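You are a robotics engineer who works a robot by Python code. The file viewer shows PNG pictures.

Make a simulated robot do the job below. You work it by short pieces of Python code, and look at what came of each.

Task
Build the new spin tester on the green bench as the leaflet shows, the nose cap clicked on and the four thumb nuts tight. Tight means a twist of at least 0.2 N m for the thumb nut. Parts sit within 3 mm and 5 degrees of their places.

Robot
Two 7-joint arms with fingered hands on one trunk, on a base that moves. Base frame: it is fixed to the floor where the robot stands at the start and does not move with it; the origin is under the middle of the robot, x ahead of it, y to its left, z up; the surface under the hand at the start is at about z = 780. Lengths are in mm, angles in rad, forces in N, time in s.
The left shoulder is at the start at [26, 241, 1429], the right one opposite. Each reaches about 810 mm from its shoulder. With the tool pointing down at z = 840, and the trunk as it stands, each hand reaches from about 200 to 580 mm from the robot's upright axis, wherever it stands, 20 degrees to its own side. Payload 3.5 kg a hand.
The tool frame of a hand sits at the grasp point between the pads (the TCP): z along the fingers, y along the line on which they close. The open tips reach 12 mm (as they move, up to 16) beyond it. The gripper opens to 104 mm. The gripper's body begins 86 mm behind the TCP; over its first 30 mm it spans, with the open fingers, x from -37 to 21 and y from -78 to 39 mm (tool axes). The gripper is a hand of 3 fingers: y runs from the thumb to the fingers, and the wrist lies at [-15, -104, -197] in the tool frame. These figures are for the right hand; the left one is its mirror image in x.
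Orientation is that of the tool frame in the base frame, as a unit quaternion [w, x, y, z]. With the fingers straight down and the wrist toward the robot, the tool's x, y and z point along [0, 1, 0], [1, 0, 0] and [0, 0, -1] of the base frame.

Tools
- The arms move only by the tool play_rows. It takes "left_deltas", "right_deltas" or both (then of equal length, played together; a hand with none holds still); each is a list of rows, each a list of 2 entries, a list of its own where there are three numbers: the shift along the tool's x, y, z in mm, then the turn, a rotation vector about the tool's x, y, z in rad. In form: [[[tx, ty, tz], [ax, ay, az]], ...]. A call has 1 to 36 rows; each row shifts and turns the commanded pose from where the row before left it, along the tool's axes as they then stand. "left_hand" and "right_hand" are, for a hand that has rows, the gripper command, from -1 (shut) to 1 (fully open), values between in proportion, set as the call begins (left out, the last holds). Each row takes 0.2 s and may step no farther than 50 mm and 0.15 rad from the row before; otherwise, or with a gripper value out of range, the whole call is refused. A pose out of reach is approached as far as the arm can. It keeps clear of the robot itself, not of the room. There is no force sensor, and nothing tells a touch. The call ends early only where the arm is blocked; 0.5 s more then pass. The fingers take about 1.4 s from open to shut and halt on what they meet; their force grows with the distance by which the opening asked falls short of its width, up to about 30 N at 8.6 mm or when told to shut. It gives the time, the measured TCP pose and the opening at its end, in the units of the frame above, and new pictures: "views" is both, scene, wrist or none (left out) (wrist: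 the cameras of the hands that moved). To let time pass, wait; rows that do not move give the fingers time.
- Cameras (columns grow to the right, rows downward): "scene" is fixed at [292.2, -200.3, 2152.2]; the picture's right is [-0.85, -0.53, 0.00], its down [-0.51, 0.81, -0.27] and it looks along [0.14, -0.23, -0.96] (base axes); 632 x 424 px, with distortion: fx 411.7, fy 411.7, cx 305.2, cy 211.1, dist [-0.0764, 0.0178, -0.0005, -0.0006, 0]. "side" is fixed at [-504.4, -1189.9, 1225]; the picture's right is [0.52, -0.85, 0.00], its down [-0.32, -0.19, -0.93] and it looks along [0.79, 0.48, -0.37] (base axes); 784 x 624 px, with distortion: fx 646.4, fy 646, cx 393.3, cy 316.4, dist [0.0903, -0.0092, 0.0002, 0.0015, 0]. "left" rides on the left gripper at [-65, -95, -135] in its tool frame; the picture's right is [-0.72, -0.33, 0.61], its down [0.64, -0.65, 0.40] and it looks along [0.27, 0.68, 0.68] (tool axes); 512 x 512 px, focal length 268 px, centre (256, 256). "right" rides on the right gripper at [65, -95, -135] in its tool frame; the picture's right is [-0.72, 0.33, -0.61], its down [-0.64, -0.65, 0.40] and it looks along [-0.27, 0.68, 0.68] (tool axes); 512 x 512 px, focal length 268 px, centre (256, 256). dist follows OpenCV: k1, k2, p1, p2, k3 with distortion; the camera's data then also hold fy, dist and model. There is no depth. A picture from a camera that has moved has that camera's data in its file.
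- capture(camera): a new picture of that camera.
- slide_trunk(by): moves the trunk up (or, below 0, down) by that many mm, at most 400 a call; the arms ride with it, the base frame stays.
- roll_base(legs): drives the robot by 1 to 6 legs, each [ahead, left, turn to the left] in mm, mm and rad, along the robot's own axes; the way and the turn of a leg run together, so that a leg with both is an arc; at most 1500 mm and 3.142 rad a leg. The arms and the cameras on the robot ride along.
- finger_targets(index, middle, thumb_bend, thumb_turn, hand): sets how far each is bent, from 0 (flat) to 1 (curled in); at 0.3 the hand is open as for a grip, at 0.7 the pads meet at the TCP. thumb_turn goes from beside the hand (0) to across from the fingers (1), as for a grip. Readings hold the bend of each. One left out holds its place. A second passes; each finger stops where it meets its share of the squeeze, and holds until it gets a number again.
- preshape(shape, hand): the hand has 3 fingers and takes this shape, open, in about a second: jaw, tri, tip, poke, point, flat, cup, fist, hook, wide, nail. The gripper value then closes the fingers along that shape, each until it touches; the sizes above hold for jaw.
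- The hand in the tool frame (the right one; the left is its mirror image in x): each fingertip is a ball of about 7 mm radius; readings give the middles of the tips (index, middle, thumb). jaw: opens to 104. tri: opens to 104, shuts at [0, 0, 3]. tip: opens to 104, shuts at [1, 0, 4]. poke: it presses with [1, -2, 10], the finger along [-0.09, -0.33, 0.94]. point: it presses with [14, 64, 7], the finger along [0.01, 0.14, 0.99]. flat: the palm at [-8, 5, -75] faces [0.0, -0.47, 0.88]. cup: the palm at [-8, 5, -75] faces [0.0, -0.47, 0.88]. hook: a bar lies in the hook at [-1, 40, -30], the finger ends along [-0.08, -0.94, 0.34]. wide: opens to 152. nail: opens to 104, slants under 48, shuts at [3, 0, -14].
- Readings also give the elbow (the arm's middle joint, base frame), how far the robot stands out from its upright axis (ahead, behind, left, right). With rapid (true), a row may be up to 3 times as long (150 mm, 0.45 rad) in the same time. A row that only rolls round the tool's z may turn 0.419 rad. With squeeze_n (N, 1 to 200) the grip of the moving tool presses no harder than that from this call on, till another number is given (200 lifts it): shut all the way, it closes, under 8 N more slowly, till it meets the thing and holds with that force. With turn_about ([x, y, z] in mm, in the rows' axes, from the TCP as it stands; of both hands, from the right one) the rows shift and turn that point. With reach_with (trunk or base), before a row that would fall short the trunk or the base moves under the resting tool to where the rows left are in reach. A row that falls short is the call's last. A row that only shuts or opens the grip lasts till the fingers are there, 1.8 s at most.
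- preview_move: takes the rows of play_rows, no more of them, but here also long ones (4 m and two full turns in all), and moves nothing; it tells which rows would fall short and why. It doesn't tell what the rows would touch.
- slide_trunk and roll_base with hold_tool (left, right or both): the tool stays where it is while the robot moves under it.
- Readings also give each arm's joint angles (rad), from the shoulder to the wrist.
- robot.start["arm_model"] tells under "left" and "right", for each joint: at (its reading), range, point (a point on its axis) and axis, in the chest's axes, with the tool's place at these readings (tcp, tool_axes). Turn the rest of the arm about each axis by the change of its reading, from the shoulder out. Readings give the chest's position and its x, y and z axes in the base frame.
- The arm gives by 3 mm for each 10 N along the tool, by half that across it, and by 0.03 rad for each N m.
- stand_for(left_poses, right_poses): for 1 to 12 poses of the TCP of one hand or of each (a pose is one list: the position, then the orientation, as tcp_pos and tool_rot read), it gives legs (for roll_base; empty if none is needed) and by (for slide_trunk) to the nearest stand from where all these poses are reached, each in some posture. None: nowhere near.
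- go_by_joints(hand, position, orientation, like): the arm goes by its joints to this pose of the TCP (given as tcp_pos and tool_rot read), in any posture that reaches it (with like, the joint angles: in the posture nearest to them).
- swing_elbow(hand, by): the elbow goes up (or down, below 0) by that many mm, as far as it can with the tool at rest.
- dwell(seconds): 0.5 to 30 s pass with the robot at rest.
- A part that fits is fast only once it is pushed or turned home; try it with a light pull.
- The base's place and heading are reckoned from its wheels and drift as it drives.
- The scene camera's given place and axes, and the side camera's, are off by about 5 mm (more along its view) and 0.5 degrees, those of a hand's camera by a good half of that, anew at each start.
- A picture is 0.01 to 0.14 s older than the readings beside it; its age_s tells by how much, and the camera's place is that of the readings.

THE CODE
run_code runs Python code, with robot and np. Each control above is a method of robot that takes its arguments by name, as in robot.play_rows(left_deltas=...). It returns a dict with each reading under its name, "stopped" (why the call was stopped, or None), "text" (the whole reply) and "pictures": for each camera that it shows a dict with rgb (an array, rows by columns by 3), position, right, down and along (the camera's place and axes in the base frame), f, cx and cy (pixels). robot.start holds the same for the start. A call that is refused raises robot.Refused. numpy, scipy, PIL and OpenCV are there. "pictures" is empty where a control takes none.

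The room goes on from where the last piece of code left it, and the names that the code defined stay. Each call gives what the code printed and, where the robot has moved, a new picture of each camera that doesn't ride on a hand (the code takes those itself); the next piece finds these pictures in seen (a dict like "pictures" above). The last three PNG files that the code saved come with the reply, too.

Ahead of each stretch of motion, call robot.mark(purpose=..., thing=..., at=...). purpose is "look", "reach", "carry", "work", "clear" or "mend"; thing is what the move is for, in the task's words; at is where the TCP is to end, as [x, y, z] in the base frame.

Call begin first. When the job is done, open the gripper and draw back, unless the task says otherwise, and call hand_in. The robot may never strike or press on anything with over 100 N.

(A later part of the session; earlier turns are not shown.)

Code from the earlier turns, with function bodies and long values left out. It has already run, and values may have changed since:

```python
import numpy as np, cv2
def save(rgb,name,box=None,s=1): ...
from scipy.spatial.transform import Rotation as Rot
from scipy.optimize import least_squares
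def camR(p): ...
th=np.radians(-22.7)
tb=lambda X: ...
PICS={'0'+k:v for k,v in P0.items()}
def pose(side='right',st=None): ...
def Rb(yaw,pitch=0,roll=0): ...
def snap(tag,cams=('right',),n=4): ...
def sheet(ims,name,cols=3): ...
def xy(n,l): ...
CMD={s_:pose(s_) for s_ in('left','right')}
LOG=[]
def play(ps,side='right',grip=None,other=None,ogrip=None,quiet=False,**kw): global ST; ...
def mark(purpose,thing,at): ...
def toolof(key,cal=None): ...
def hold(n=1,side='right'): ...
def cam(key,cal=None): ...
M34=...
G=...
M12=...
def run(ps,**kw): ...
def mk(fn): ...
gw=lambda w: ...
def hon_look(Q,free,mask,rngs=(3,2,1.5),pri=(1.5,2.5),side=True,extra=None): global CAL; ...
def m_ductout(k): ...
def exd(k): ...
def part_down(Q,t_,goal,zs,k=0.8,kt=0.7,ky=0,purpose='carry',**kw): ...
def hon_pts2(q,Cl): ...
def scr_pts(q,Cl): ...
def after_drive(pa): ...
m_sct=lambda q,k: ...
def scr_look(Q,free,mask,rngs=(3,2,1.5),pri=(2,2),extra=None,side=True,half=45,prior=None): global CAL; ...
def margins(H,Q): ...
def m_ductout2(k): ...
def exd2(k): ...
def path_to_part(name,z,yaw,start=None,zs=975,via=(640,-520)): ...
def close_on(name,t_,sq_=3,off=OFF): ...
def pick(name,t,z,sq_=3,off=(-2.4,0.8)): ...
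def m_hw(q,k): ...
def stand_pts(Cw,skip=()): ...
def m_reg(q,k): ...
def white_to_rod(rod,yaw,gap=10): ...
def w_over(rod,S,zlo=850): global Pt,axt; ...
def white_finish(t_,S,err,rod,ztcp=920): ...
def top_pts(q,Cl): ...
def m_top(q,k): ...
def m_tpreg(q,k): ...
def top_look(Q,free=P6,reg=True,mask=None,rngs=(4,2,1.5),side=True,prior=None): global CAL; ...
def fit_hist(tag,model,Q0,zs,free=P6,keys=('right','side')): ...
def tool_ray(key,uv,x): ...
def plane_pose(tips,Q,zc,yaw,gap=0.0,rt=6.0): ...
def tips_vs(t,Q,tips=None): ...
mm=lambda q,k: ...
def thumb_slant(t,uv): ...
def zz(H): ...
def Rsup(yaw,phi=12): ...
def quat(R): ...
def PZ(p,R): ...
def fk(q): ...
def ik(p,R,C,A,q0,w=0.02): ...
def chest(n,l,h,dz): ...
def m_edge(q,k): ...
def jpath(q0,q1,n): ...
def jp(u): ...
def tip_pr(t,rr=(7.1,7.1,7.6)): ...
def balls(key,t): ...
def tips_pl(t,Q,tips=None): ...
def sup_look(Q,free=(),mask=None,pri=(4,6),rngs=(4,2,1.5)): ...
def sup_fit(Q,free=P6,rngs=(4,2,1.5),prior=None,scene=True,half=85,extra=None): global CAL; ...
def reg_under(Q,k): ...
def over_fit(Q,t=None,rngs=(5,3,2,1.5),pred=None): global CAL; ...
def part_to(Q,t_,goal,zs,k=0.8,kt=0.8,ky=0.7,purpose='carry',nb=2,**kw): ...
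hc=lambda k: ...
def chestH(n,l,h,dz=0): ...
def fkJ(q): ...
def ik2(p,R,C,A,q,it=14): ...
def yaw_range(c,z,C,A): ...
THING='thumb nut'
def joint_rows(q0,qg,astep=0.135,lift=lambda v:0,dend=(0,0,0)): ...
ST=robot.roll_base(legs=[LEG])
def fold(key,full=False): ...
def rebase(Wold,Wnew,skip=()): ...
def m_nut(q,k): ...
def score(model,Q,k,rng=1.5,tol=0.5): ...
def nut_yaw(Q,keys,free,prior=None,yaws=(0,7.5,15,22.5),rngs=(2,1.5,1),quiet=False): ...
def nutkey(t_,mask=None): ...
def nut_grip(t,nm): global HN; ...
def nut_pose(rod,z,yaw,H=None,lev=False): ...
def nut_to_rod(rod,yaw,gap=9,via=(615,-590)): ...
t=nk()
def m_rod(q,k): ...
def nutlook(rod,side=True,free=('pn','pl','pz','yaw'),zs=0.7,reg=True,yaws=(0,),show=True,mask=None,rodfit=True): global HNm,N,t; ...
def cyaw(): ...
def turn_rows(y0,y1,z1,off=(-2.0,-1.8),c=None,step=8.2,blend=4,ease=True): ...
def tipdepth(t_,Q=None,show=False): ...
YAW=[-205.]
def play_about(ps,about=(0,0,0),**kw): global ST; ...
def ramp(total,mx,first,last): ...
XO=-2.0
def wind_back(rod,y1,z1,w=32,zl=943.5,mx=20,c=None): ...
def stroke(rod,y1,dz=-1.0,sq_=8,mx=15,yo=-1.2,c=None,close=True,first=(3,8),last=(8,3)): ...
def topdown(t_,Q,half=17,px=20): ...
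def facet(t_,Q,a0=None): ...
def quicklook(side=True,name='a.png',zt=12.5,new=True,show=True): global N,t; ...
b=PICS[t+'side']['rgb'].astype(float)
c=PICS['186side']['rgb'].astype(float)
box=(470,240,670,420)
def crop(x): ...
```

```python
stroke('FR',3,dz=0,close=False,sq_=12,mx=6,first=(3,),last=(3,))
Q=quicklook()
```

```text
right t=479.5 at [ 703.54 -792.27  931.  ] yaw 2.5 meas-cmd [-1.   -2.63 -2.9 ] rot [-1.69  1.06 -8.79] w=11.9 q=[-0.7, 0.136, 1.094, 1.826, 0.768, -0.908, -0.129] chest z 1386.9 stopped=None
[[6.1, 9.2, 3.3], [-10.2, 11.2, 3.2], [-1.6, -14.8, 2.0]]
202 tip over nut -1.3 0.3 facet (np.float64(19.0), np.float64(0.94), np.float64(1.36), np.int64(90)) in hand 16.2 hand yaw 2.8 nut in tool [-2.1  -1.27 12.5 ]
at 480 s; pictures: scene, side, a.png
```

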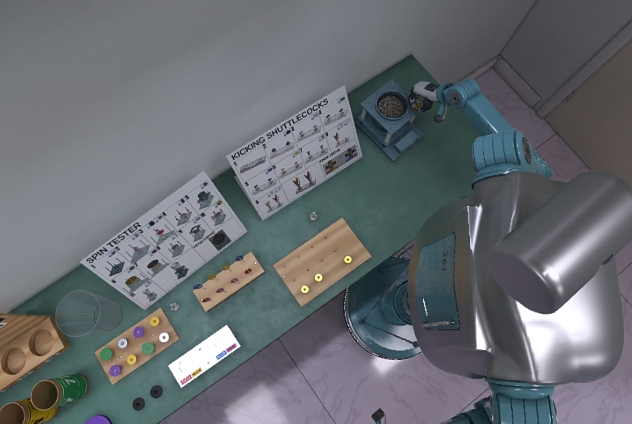

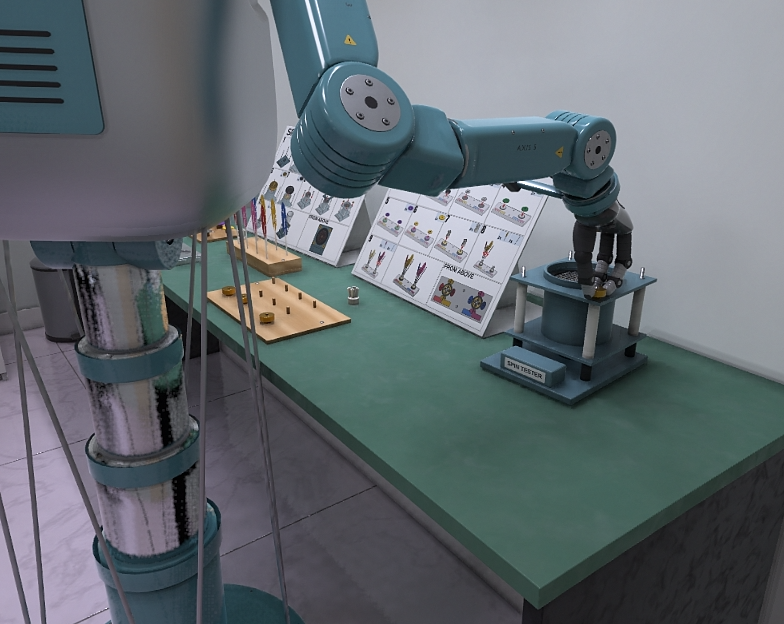

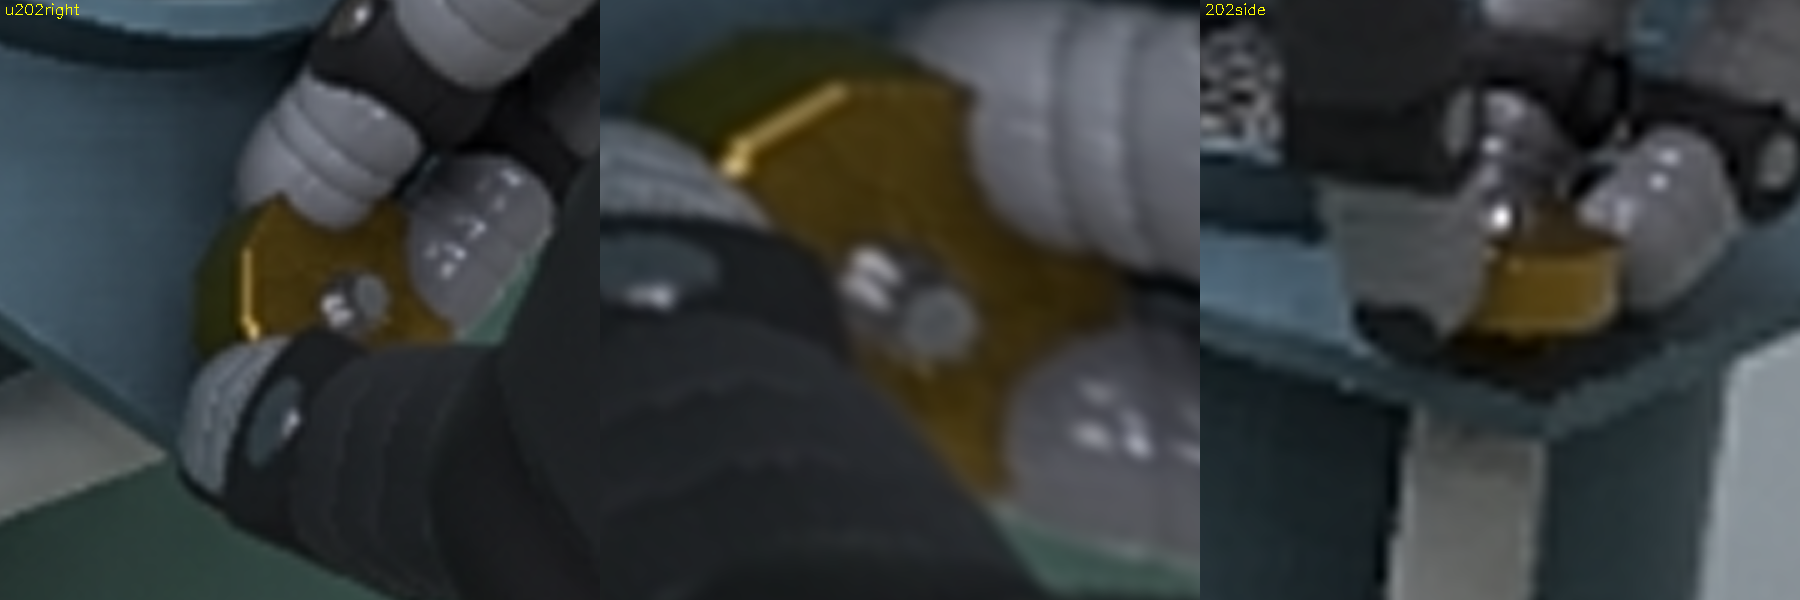

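```python
stroke('FR',-49,dz=0,close=False,sq_=12,mx=12,first=(3,8),last=(6,))
Q=quicklook()
```

```text
right t=481.2 at [ 709.69 -788.83  930.9 ] yaw -49.8 meas-cmd [ 3.94  2.46 -3.  ] rot [  0.18 -11.66 -14.1 ] w=10.1 q=[-0.262, -0.026, 1.168, 1.943, -0.138, -1.274, 0.693] chest z 1386.8 stopped=None
[[5.8, 4.6, 2.2], [-11.4, 13.7, 4.1], [5.2, -10.7, 2.6]]
203 tip over nut -0.0 1.03 facet (np.float64(1.5), np.float64(1.83), np.float64(2.08), np.int64(49)) in hand 21.0 hand yaw -49.5 nut in tool [-2.18 -2.31 12.49]
at 481 s; pictures: scene, side, a.png
```

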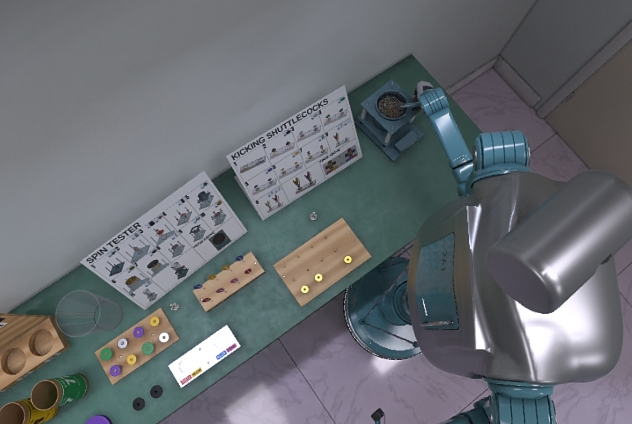

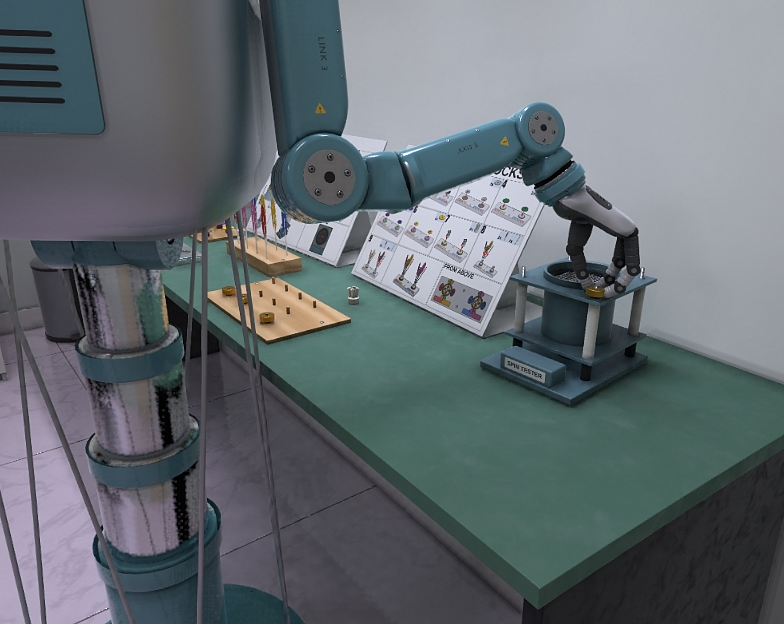

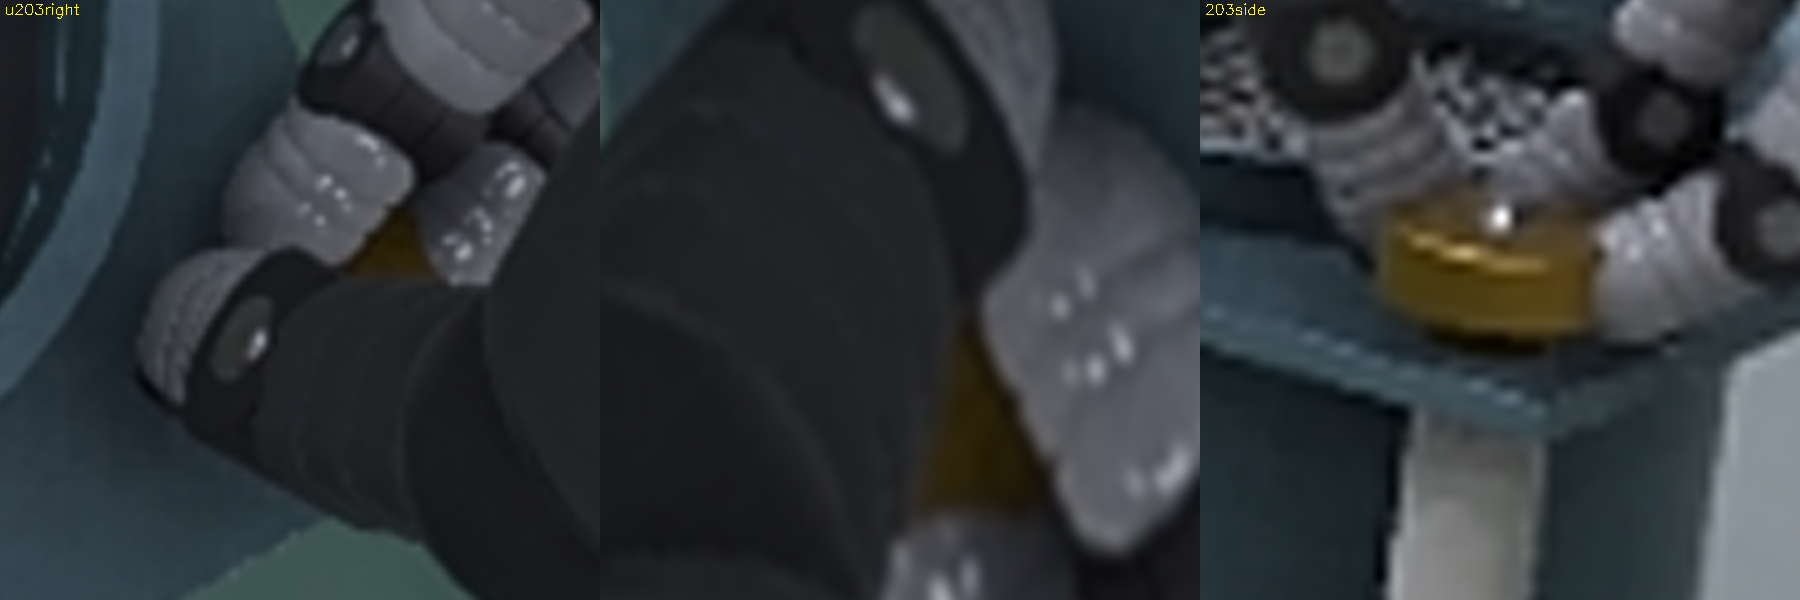

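```python
p0,R0=CMD['right']; mark('mend',THING,p0+[0,0,1.5])
play([(p0+[0,0,0.5],R0),(p0+[0,0,1.5],R0),(p0+[0,0,1.5],R0)],grip=gw(31)); print(ST['right_fingertips'])
Q=quicklook(zt=14)
b=PICS[t+'side']['rgb'].astype(float)
sheet([crop(np.clip(128+3*(b-c*b.mean()/c.mean()),0,255).astype(np.uint8)),crop(b.astype(np.uint8))],'b.png',2)
```

```text
right t=482.9 at [ 704.18 -792.76  932.8 ] yaw -49.6 meas-cmd [-1.57 -1.47 -2.6 ] rot [ -3.4   -2.11 -10.14] w=29.7 q=[-0.269, -0.026, 1.171, 1.948, -0.133, -1.285, 0.684] chest z 1386.3 stopped=None
[[6.2, 23.1, 4.1], [-10.4, 22.9, 4.3], [-0.2, -22.6, 3.1]]
204 tip over nut -2.05 1.66 facet (np.float64(26.0), np.float64(0.96), np.float64(1.45), np.int64(157)) in hand 15.5 hand yaw -49.5 nut in tool [-1.86 -0.74 14.  ]
at 483 s; pictures: scene, side, a.png, b.png
```

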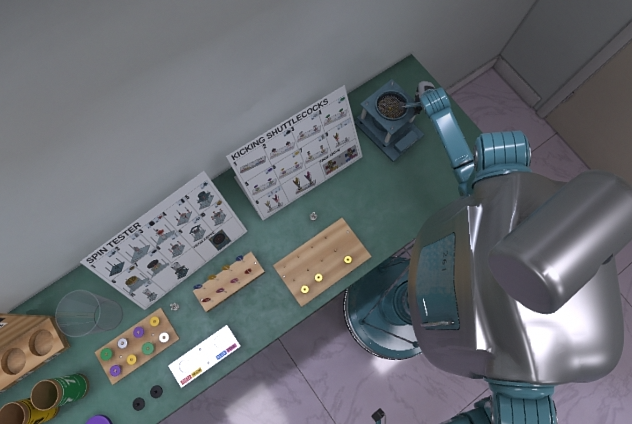

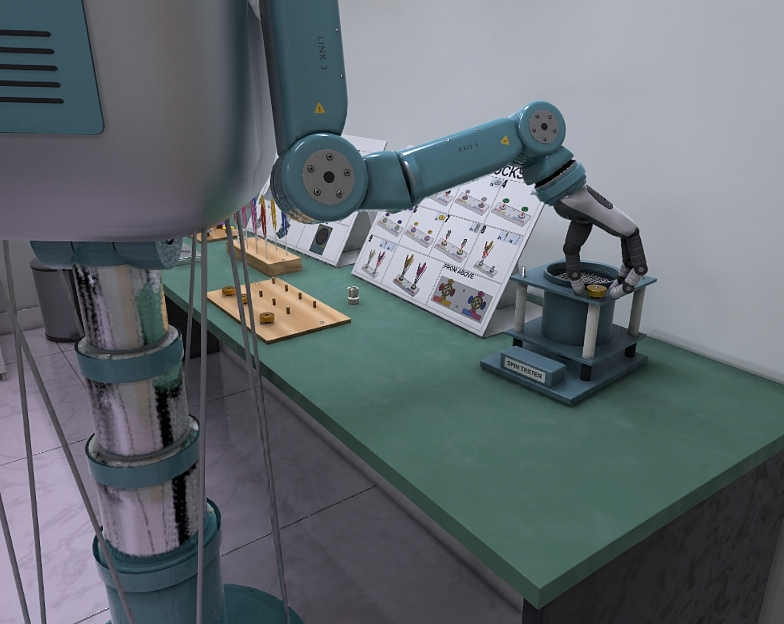

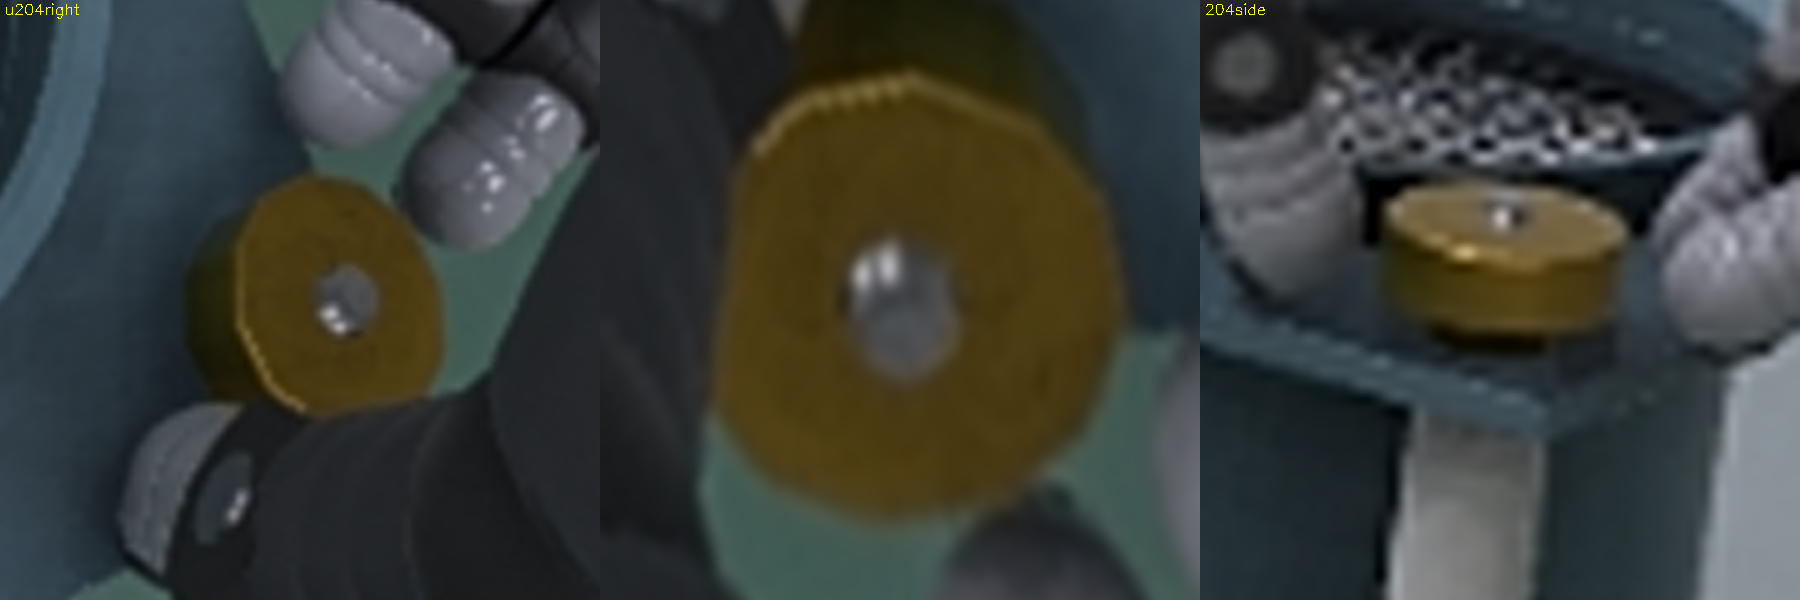

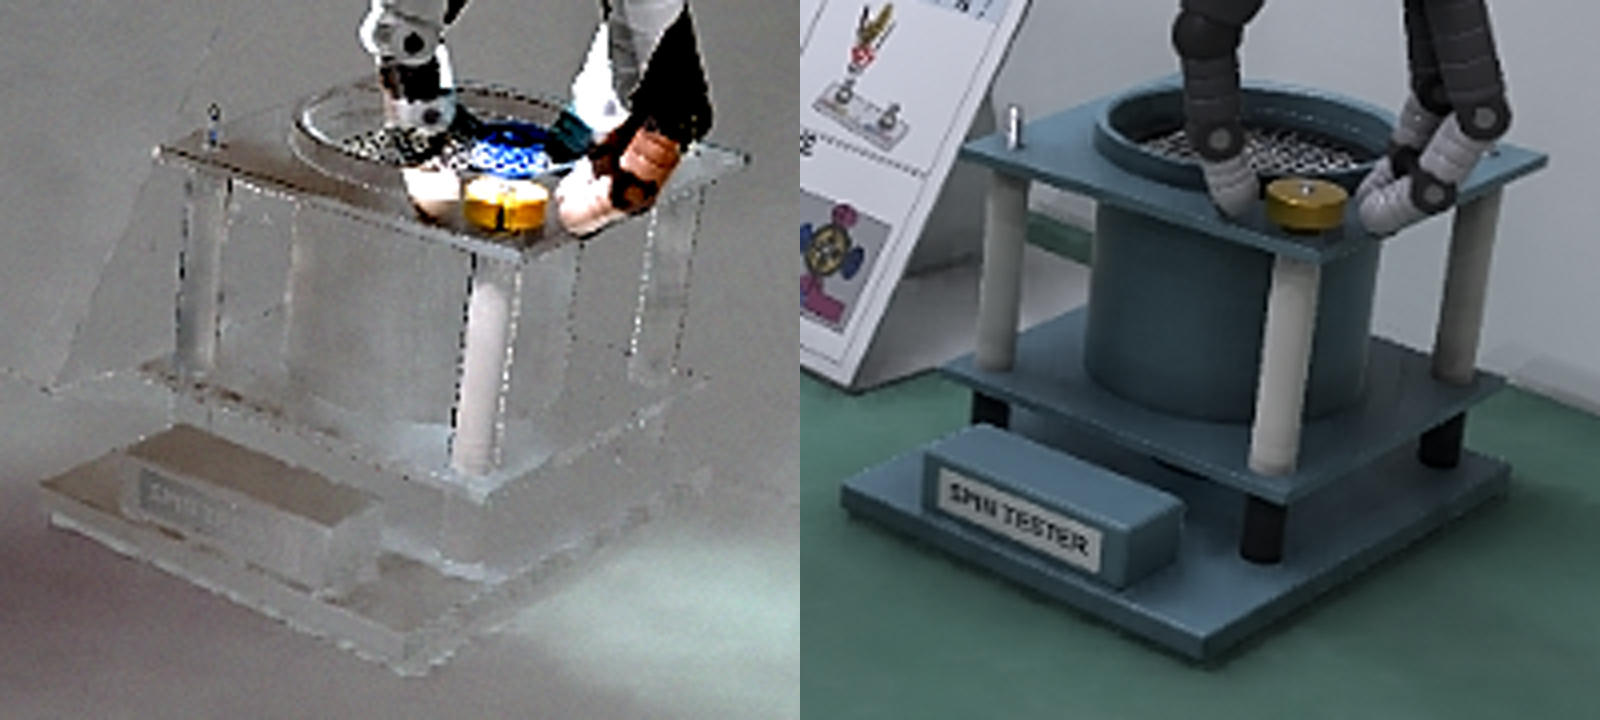

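```python
stroke('FR',-69,dz=-1.8,sq_=8,mx=7,first=(1,5),last=(4,))
Q=quicklook()
```

```text
484.0 [[6.1, 14.7, 3.8], [-11.4, 17.0, 3.5], [0.2, -17.0, 2.7]]
right t=485.6 at [ 707.12 -791.75  932.2 ] yaw -69.1 meas-cmd [ 1.37  0.35 -1.4 ] rot [-5.57 -2.23 -2.33] w=16.4 q=[-0.11, -0.012, 1.187, 1.894, -0.394, -1.433, 0.923] chest z 1385.8 stopped=None
[[6.7, 13.8, 2.9], [-11.4, 17.0, 3.5], [-3.6, -17.4, 3.1]]
205 tip over nut 0.45 0.85 facet (np.float64(23.0), np.float64(1.02), np.float64(1.56), np.int64(136)) in hand 1.8 hand yaw -68.8 nut in tool [-3.18 -0.3  12.5 ]
at 486 s; pictures: scene, side, a.png
```

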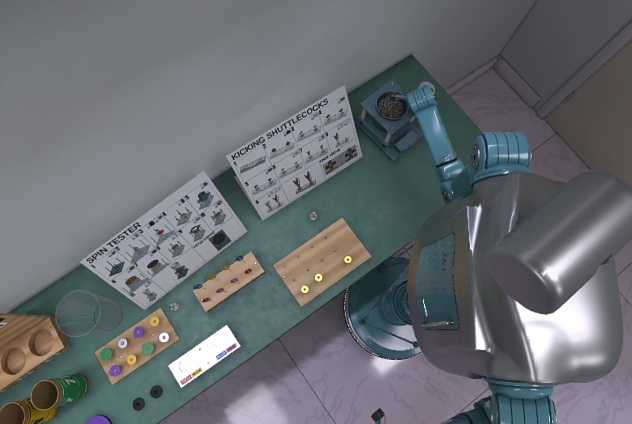

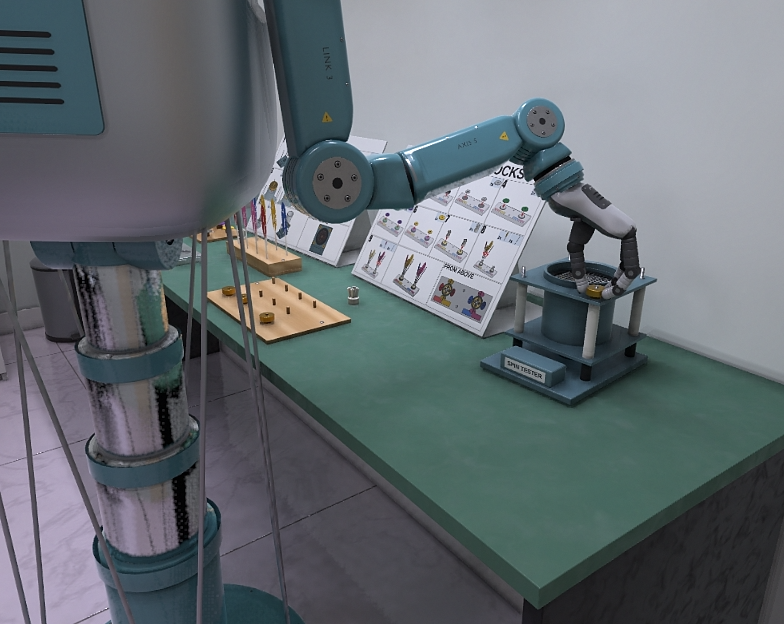

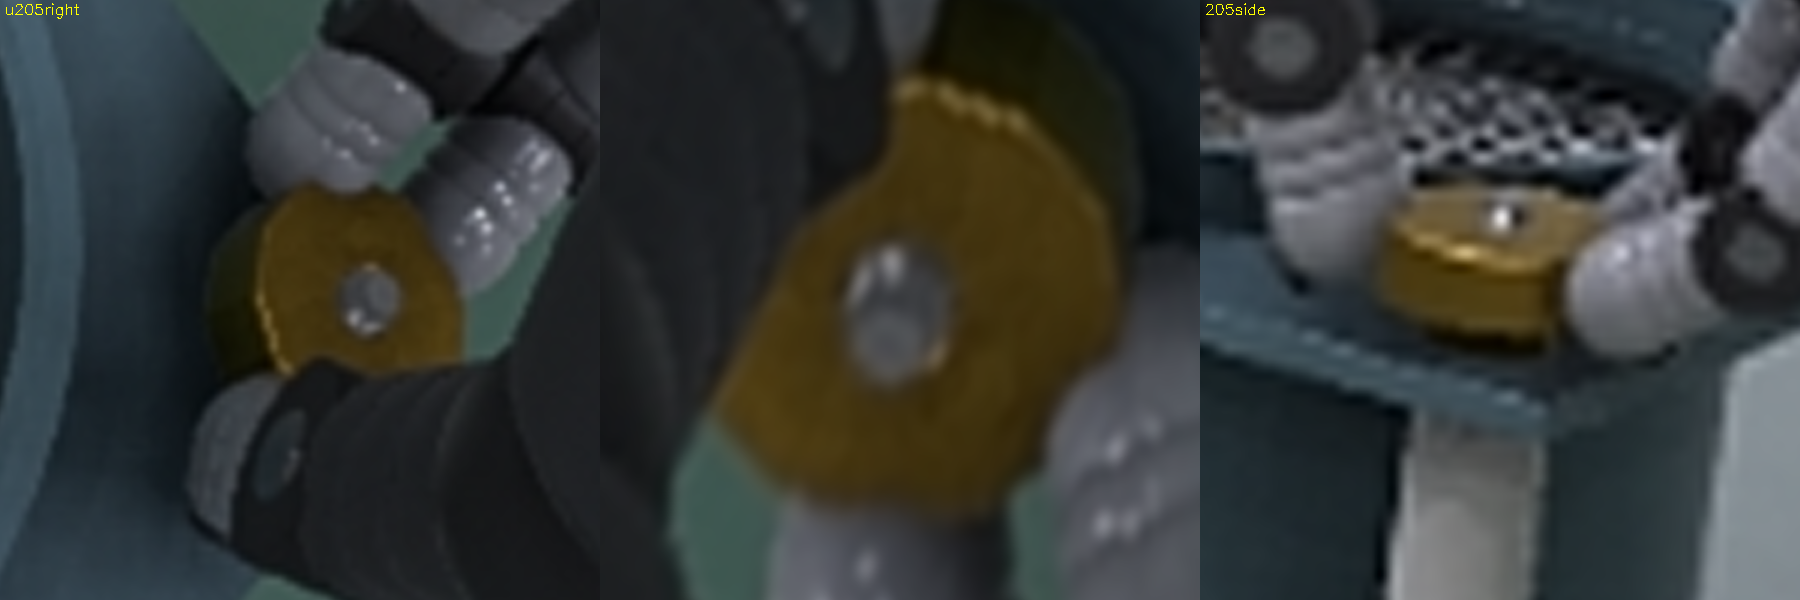

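```python
am=robot.start['arm_model']['right']; print(am if len(str(am))<2500 else list(am))
def fkw(s):
    return fk(np.array(s['right_joint angles']))
for a in('202','203','204','205'):
    s=PICS[a+'right']['st']; print(a,s['right_joint angles'],s['right_tcp_pos'],s['right_tool_rot'],s['chest position'],[v for k,v in s.items() if k.startswith('chest') and k!='chest position'])
print({k:v for k,v in PICS['205right'].items() if k not in('rgb','mask','st')})
```

```text
{'at': [-0.62779, 0.71908, 1.00356, 1.30708, 1.45438, -1.15454, -1.03027], 'range': [[-1.15192, 2.96706], [-0.40143, 2.56563], [-2.56563, 2.56563], [0.03491, 2.51327], [-2.86234, 2.86234], [-2.00713, 2.00713], [-3.00197, 3.00197]], 'point': [[20.0, -173.5, 0.0], [20.0, -240.5, 0.0], [-20.0, -300.1, -55.1], [-91.4, -457.4, -179.8], [-54.2, -540.8, -200.3], [63.2, -689.3, -205.9], [97.0, -689.3, -249.2]], 'axis': [[0.0, -1.0, 0.0], [-0.8093, 0.0, 0.5874], [-0.4419, -0.6588, -0.6089], [-0.4746, -0.4043, 0.7818], [0.6197, -0.7843, -0.0294], [-0.6759, -0.5143, -0.5278], [0.6153, 0.0002, -0.7883]], 'slides': [False, False, False, False, False, False, False], 'tcp': [170.9, -674.1, -401.3], 'tool_axes': [[0.0, 1.0, 0.0003], [0.9999, 0.0, 0.017], [0.017, 0.0003, -0.9999]]}
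202 [-0.7, 0.136, 1.094, 1.826, 0.768, -0.908, -0.129] [343.3, -1002.4, 931.0] [0.0, 0.82, 0.572, -0.001] [-1.6, -492.2, 1386.9] [[[0.876, 0.4814, -0.0282], [-0.4816, 0.8764, 0.0], [0.0248, 0.0136, 0.9996]]]
203 [-0.262, -0.026, 1.168, 1.943, -0.138, -1.274, 0.693] [350.3, -1001.6, 930.9] [0.003, 0.988, 0.152, 0.005] [-1.0, -491.5, 1386.8] [[[0.8759, 0.4816, -0.0293], [-0.4818, 0.8763, 0.0003], [0.0258, 0.0138, 0.9996]]]
204 [-0.269, -0.026, 1.171, 1.948, -0.133, -1.285, 0.684] [343.7, -1003.1, 932.8] [0.002, 0.988, 0.154, 0.0] [-1.5, -490.8, 1386.3] [[[0.8761, 0.4814, -0.0282], [-0.4816, 0.8764, 0.0], [0.0248, 0.0136, 0.9996]]]
205 [-0.11, -0.012, 1.187, 1.894, -0.394, -1.433, 0.923] [346.8, -1003.3, 932.2] [0.003, 1.0, -0.016, 0.0] [-1.0, -490.4, 1385.8] [[[0.876, 0.4815, -0.0288], [-0.4817, 0.8764, 0.0], [0.0252, 0.0139, 0.9996]]]
{'position': array([ 414.2, -909.6, 1066.4]), 'right': array([-0.73, -0.3 ,  0.61]), 'down': array([-0.62,  0.67, -0.41]), 'along': array([-0.29, -0.68, -0.67]), 'f': 267.8, 'cx': 256.0, 'cy': 256.0, 'age_s': 0.045, 'tool': (array([  346.8, -1003.3,   932.2]), array([[ 1.  , -0.03, -0.  ],
       [-0.03, -1.  , -0.01],
       [ 0.  ,  0.01, -1.  ]]))}
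at 486 s; pictures: none, as the robot has not moved
```

```python
def fkbase(s):
    p,R,pts=fk(np.array(s['right_joint angles'])); A=np.array([v for k,v in s.items() if k.startswith('chest') and k!='chest position'][0]).T; U_,_,V_=np.linalg.svd(A); A=U_@V_
    return np.array(s['chest position'])+A@p,A@R
for side_,cmd_,s in LOG[-26:]:
    p,R=fkbase(s); q=np.array(s['right_tool_rot']); Rm=Rot.from_quat(np.r_[q[1:],q[0]]).as_matrix(); pm=np.array(s['right_tcp_pos'])
    y=np.degrees(np.arctan2(Rm[1,1],Rm[0,1])-th)
    print(s['clock'],round(y),'w',s['right_width'],'tcp-fk (tool)',np.round(Rm.T@(pm-p),1),np.round(Rm.T@Rot.from_matrix(Rm@R.T).as_rotvec()*1000,0),' tcp-cmd (tool)',np.round(Rm.T@(pm-cmd_[0]),1),np.round(Rm.T@Rot.from_matrix(Rm@cmd_[1].T).as_rotvec()*1000,0))
```

```text
412.1 119 w 17.1 tcp-fk (tool) [ 0.8 -0.2  0.9] [-1. -1.  1.]  tcp-cmd (tool) [ 3.1 -2.9  4.6] [ 1.  3. 17.]
413.3 119 w 18.3 tcp-fk (tool) [-0.2 -0.1  0.6] [ 1. -3. -0.]  tcp-cmd (tool) [ 1.5 -1.2  3.1] [ 5.  2. 15.]
414.3 119 w 19.3 tcp-fk (tool) [-0.6  0.3  0.5] [ 2. -0.  1.]  tcp-cmd (tool) [ 1.5 -1.6  1.1] [ 5.  7. 19.]
417.6 19 w 18.3 tcp-fk (tool) [ 1.  -1.4 -0.7] [-1. -1.  0.]  tcp-cmd (tool) [-2.2 -2.4  2. ] [ 7. -4. 15.]
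421.0 -101 w 18.3 tcp-fk (tool) [-1.3  0.6 -0.9] [0. 0. 1.]  tcp-cmd (tool) [-0.6  2.9  1.8] [-7. -2. 11.]
424.4 154 w 18.3 tcp-fk (tool) [ 0.2  1.6 -1.2] [ 0. -2.  3.]  tcp-cmd (tool) [ 3.9 -0.1  1.5] [ 2.  1. 19.]
430.4 164 w 30.0 tcp-fk (tool) [-0.9 -0.9  1.4] [-0. -2. -1.]  tcp-cmd (tool) [ 2.4 -0.2  3.1] [ 3.  4. 15.]
431.6 164 w 17.9 tcp-fk (tool) [-0.9 -0.7  1.4] [-2. -2. -1.]  tcp-cmd (tool) [ 2.3 -0.7  3.5] [ 3.  4. 17.]
437.5 154 w 16.4 tcp-fk (tool) [ 0.5  0.1 -1. ] [-1.  0.  2.]  tcp-cmd (tool) [ 2.9 -1.   1.3] [-2. 12. 13.]
443.5 164 w 33.1 tcp-fk (tool) [ 0.9 -1.  -0.4] [ 3. -0.  1.]  tcp-cmd (tool) [ 2.3 -0.6  1.7] [ 5.  7. 11.]
445.0 164 w 20.4 tcp-fk (tool) [ 0.9 -1.  -0.5] [ 0. -1. -2.]  tcp-cmd (tool) [ 2.3 -0.3  2. ] [ 2.  5. 12.]
451.1 154 w 18.9 tcp-fk (tool) [ 1.9 -1.4  0.7] [-0.  1.  0.]  tcp-cmd (tool) [ 3.6 -1.   3.1] [ 3.  8. 14.]
457.2 165 w 31.4 tcp-fk (tool) [ 1.2 -2.  -1.1] [ 1. -1. -2.]  tcp-cmd (tool) [ 3.8 -0.7  2.8] [3. 4. 6.]
458.4 164 w 17.6 tcp-fk (tool) [ 1.9 -1.4 -0.7] [-1.  1.  0.]  tcp-cmd (tool) [ 3.8 -0.7  2.8] [3. 4. 9.]
460.9 59 w 16.1 tcp-fk (tool) [-0.   0.6  1.5] [ 2. -0. -1.]  tcp-cmd (tool) [ 0.4 -2.7  3.5] [ 4.  0. 11.]
463.8 -76 w 17.7 tcp-fk (tool) [-0.   0.8  0.2] [ 1. -0.  0.]  tcp-cmd (tool) [-1.4  0.7  2.6] [-4. -6. 14.]
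466.5 155 w 17.7 tcp-fk (tool) [ 0.2 -0.8  1.5] [-1. -0. -1.]  tcp-cmd (tool) [ 2.2 -1.2  3.6] [-4.  9.  8.]
472.7 165 w 31.4 tcp-fk (tool) [-0.3  1.3  0.8] [-1. -2.  0.]  tcp-cmd (tool) [1.5 0.7 4.1] [0. 4. 6.]
474.1 165 w 17.3 tcp-fk (tool) [0.1 2.  0.3] [ 0. -2. -1.]  tcp-cmd (tool) [2.7 1.3 3.3] [0. 4. 8.]
476.6 59 w 13.6 tcp-fk (tool) [ 1.3 -2.4  1.2] [ 1. -2. -0.]  tcp-cmd (tool) [ 0.  -4.8  3.5] [ 4. -4. 11.]
478.5 15 w 11.9 tcp-fk (tool) [ 0.1 -0.7  0.9] [-1.  1.  0.]  tcp-cmd (tool) [-2.3 -1.   3.1] [0. 0. 7.]
479.5 2 w 11.9 tcp-fk (tool) [-0.9 -0.9  0.5] [ 0. -0. -1.]  tcp-cmd (tool) [-2.6 -1.1  2.9] [ 1. -2.  9.]
481.2 -50 w 10.1 tcp-fk (tool) [ 1.2 -0.5  1.1] [ 1. -1.  0.]  tcp-cmd (tool) [4.6 0.6 3. ] [-8.  9. 14.]
482.9 -50 w 29.7 tcp-fk (tool) [-1.4  0.3 -0.6] [-0. -0. -1.]  tcp-cmd (tool) [-2.1  0.1  2.6] [-4. -1. 10.]
484.0 -50 w 16.4 tcp-fk (tool) [-1.2 -0.6 -1.3] [-0.  0. -1.]  tcp-cmd (tool) [-1.7 -1.1  1.8] [-4. -1. 10.]
485.6 -69 w 16.4 tcp-fk (tool) [ 0.3  0.6 -0.6] [ 0. -2. -0.]  tcp-cmd (tool) [1.4 0.1 1.4] [-6.  0.  2.]
at 486 s; pictures: none, as the robot has not moved
```

```python
def twist(dy,dx=0,sq_=None,n=3,dz=0,dyy=0):
    p0,R0=CMD['right']; a=np.array([XO,-1.2,0]); A0=p0+R0@a; ps=[]
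    for i in range(1,n+1):
        f=i/n; R=Rb(YAW[0]+dy*f); ps.append((A0+R@(np.array([dx,dyy,0])*f-a)+[0,0,dz*f],R))
    mark('work',THING,ps[-1][0]); run(ps,quiet=True,**({'squeeze_n':sq_} if sq_ else {})); YAW[0]+=dy; loadrep()
def loadrep():
    s=ST; p,R=fkbase(s); cp,cR=CMD['right']; pm,Rm=pose('right')
    print(s['clock'],'fk-cmd (tool)',np.round(R.T@(p-cp),1),np.round(R.T@Rot.from_matrix(R@cR.T).as_rotvec()*1000,0),'tcp-cmd',np.round(Rm.T@(pm-cp),1),np.round(Rm.T@Rot.from_matrix(Rm@cR.T).as_rotvec()*1000,0),s['right_fingertips'],s['right_bend'])
loadrep()
twist(-12,dx=-2,sq_=10)
Q=quicklook()
```

```text
485.6 fk-cmd (tool) [ 1.1 -0.5  2. ] [-6.  2.  3.] tcp-cmd [1.4 0.1 1.4] [-6.  0.  2.] [[6.7, 13.8, 2.9], [-11.4, 17.0, 3.5], [-3.6, -17.4, 3.1]] [0.65, 0.63, 0.64, 1.0]
486.6 fk-cmd (tool) [-0.   1.2  2.2] [-6.  1.  8.] tcp-cmd [-1.   1.1  1.4] [-8.  1.  8.] [[5.7, 15.2, 3.3], [-10.6, 14.4, 3.0], [-1.4, -17.9, 3.8]] [0.63, 0.65, 0.65, 1.0]
206 tip over nut 1.0 0.62 facet (np.float64(20.0), np.float64(0.95), np.float64(1.41), np.int64(151)) in hand 11.0 hand yaw -81.0 nut in tool [ 0.87 -0.53 12.5 ]
at 487 s; pictures: scene, side, a.png
```

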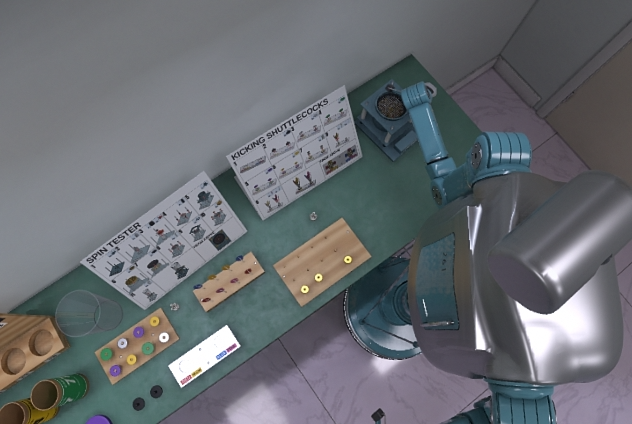

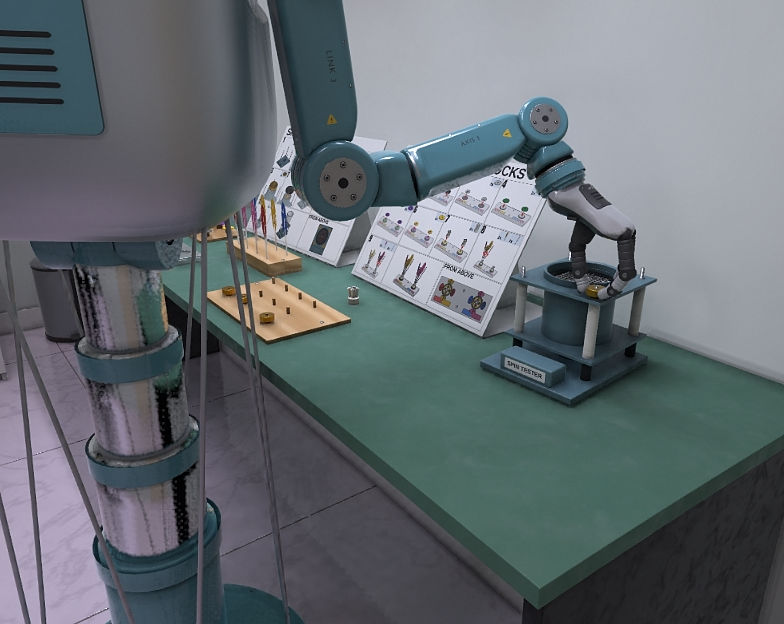

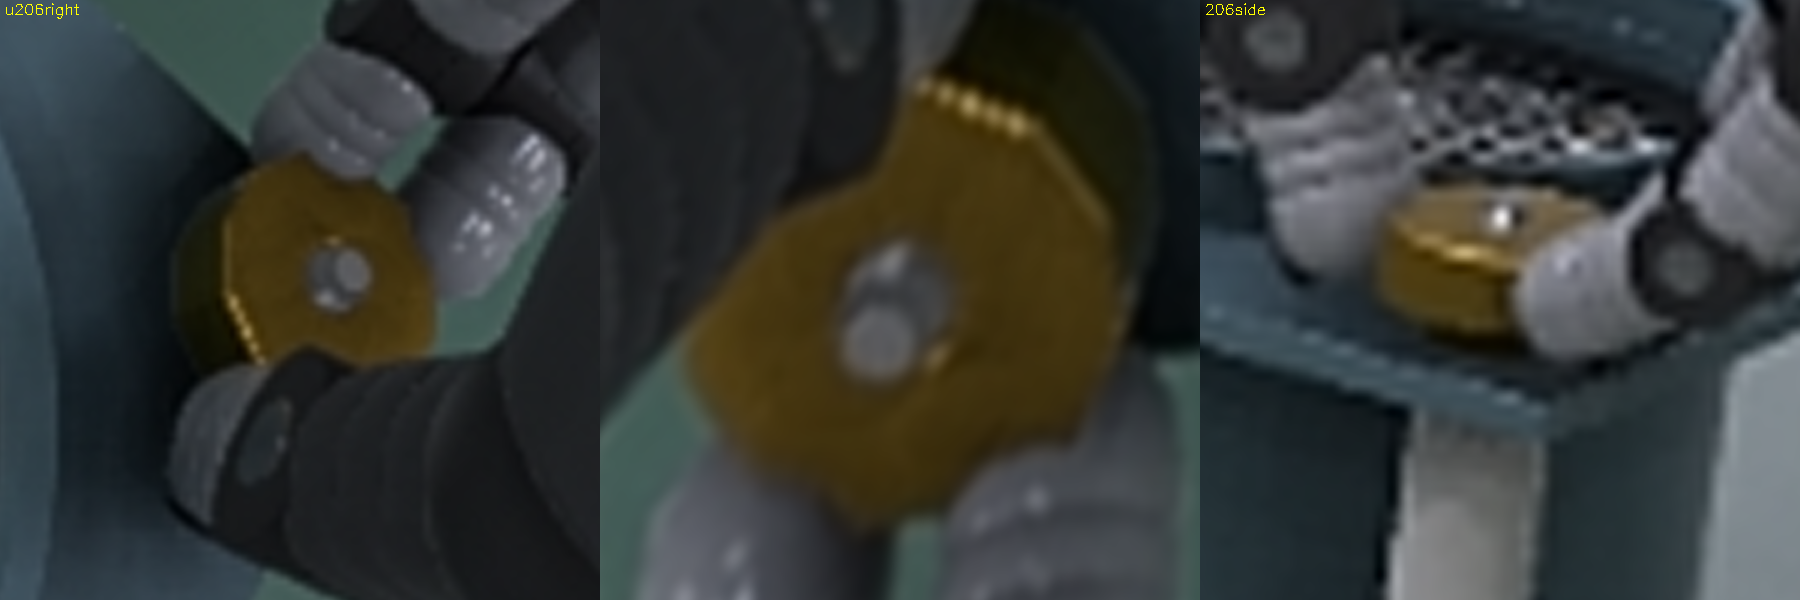

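```python
twist(-18,dx=0.6,sq_=20,n=5)
Q=quicklook()
```

```text
488.1 fk-cmd (tool) [-1.3  1.1  1.5] [-5.  1.  3.] tcp-cmd [-0.2  1.1  1.9] [-4.  1.  4.] [[7.4, 12.8, 1.9], [-11.1, 14.5, 3.2], [7.3, -15.7, 3.1]] [0.66, 0.65, 0.64, 0.98]
207 tip over nut 1.4 0.63 facet (np.float64(18.5), np.float64(0.87), np.float64(1.02), np.int64(107)) in hand 27.3 hand yaw -98.8 nut in tool [-0.87 -0.32 12.5 ]
at 488 s; pictures: scene, side, a.png
```

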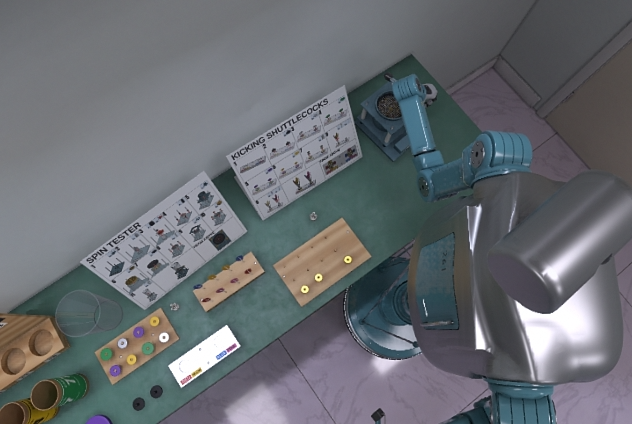

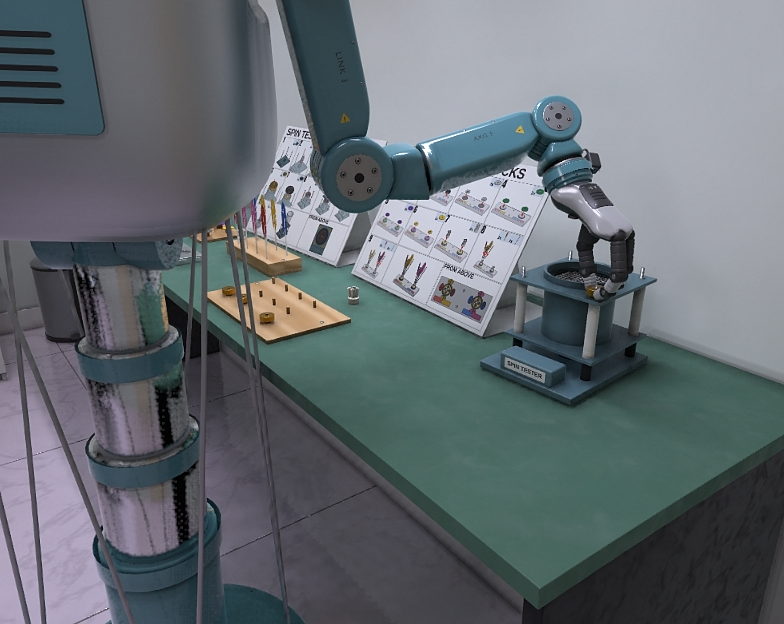

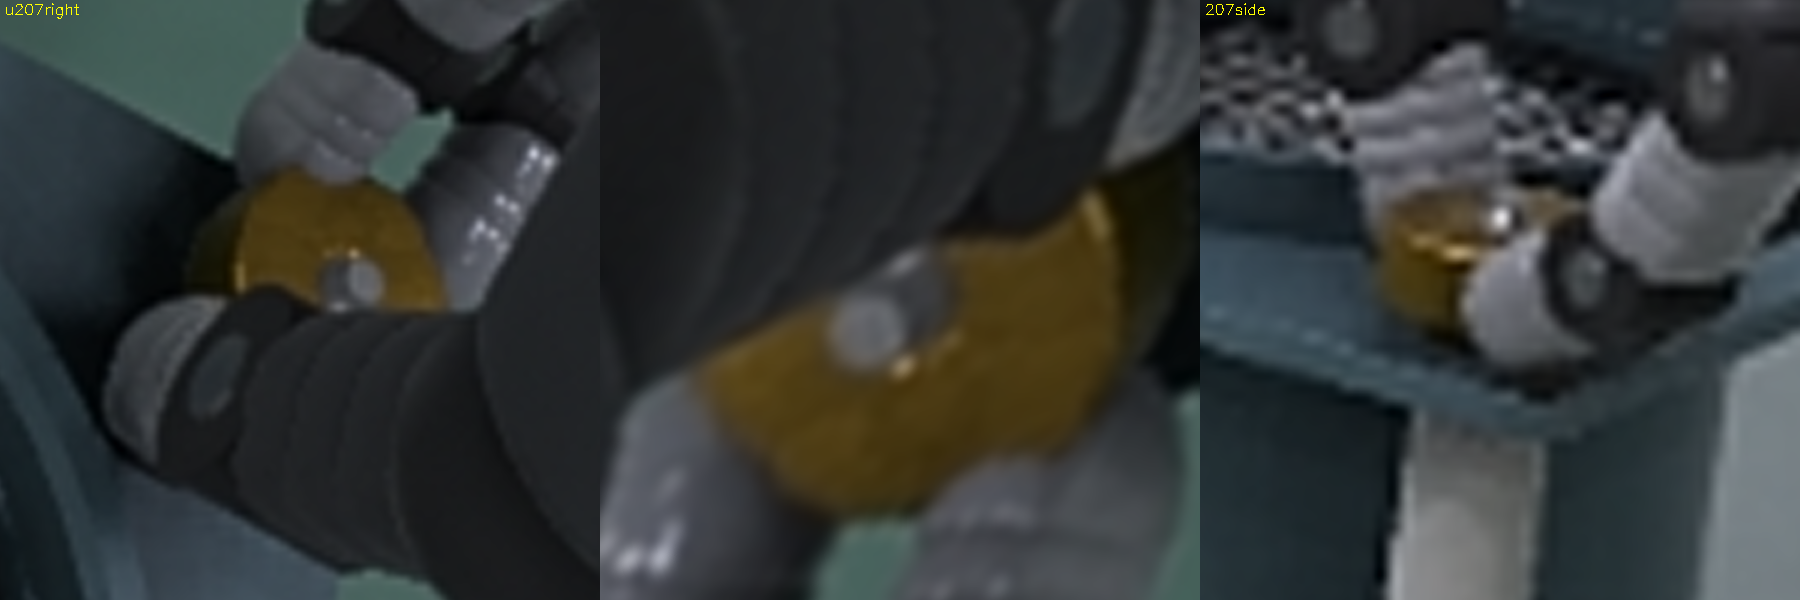

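```python
tl=t; snap(tl+'L',('right',),8)
mark('clear',THING,CMD['right'][0]); play(hold(1),grip=gw(31),quiet=True); loadrep()
print(PICS[tl+'right']['st']['right_joint angles'],ST['right_joint angles'])
Q=quicklook(); snap(t+'L',('right',),8)
def camshift(ka,kb,maskpx=None,ref=None):
    """small 6-DOF move of the hand camera between two pictures, from the still scene"""
    A,B=[cv2.cvtColor(PICS[k]['rgb'],cv2.COLOR_RGB2GRAY) for k in(ka,kb)]; B=np.clip(B*(A.mean()/B.mean()),0,255).astype(np.uint8)
    m=cv2.erode((~(M34|M12)).astype(np.uint8),np.ones((25,25),np.uint8))
    p0=cv2.goodFeaturesToTrack(A,500,0.01,6,mask=m); p1,st_,er=cv2.calcOpticalFlowPyrLK(A,B,p0,None,winSize=(15,15),maxLevel=2,criteria=(3,50,0.001))
    ok=st_[:,0]==1; p0,p1=p0[ok,0],p1[ok,0]; p=cam(ref or ka); Rc=camR(p); d=np.c_[(p0-256)/p['f'],np.ones(len(p0))]@Rc; C=p['position']
    def hit(z): s=(z-C[2])/d[:,2]; s[s<=0]=1e4; return s
    s=hit(922.); X=C+s[:,None]*d; on=np.linalg.norm(X[:,:2]-xy(G['sn'],G['sl']),axis=1)<100
    s2=hit(784.); X2=np.array([tb(x) for x in C+s2[:,None]*d]); tab=(X2[:,0]>366)&(X2[:,0]<951)&(X2[:,1]>-1010)
    s=np.where(on,s,np.where(tab,s2,np.minimum(hit(0.),1500))); X=C+s[:,None]*d; T,R=toolof(ref or ka)
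    def f(x):
        Z=Rot.from_rotvec(R@x[3:]/1000).as_matrix(); C1=T+R@x[:3]+Z@(C-T); c=(X-C1)@Z@Rc.T; return (c[:,:2]/c[:,2:]*p['f']+256-p1).ravel()
    r=least_squares(f,np.zeros(6),loss='cauchy',f_scale=0.15); sd=np.sqrt(np.diag(np.linalg.inv(r.jac.T@r.jac)))*0.15
    print('shift (tool)',r.x[:3],'turn mrad',r.x[3:],'sd',sd,'n',len(p0),on.sum(),tab.sum(),'med',np.median(abs(r.fun))); return r.x
camshift(tl+'Lright',t+'Lright',ref=tl+'right')
save(PICS[t+'Lright']['rgb'],'b.png',s=2)
```

```text
489.4 fk-cmd (tool) [-2.5  2.5  3.1] [-7. -1.  6.] tcp-cmd [-1.8  1.3  1.5] [-4.  1.  8.] [[6.3, 21.4, 3.6], [-10.6, 22.4, 4.4], [0.5, -24.1, 3.2]] [0.59, 0.59, 0.57, 1.0]
[0.113, 0.063, 1.253, 1.731, -0.698, -1.641, 1.258] [0.113, 0.061, 1.253, 1.73, -0.702, -1.642, 1.26]
208 tip over nut 1.6 0.31 facet (np.float64(19.0), np.float64(0.99), np.float64(1.47), np.int64(168)) in hand 28.1 hand yaw -99.1 nut in tool [ 0.54 -0.89 12.5 ]
shift (tool) [-1.42  0.52  0.03] turn mrad [-1.36 -1.37  4.45] sd [0.01 0.01 0.02 0.22 0.22 0.11] n 379 354 354 med 0.03508007044294459
at 489 s; pictures: scene, side, a.png, b.png
```

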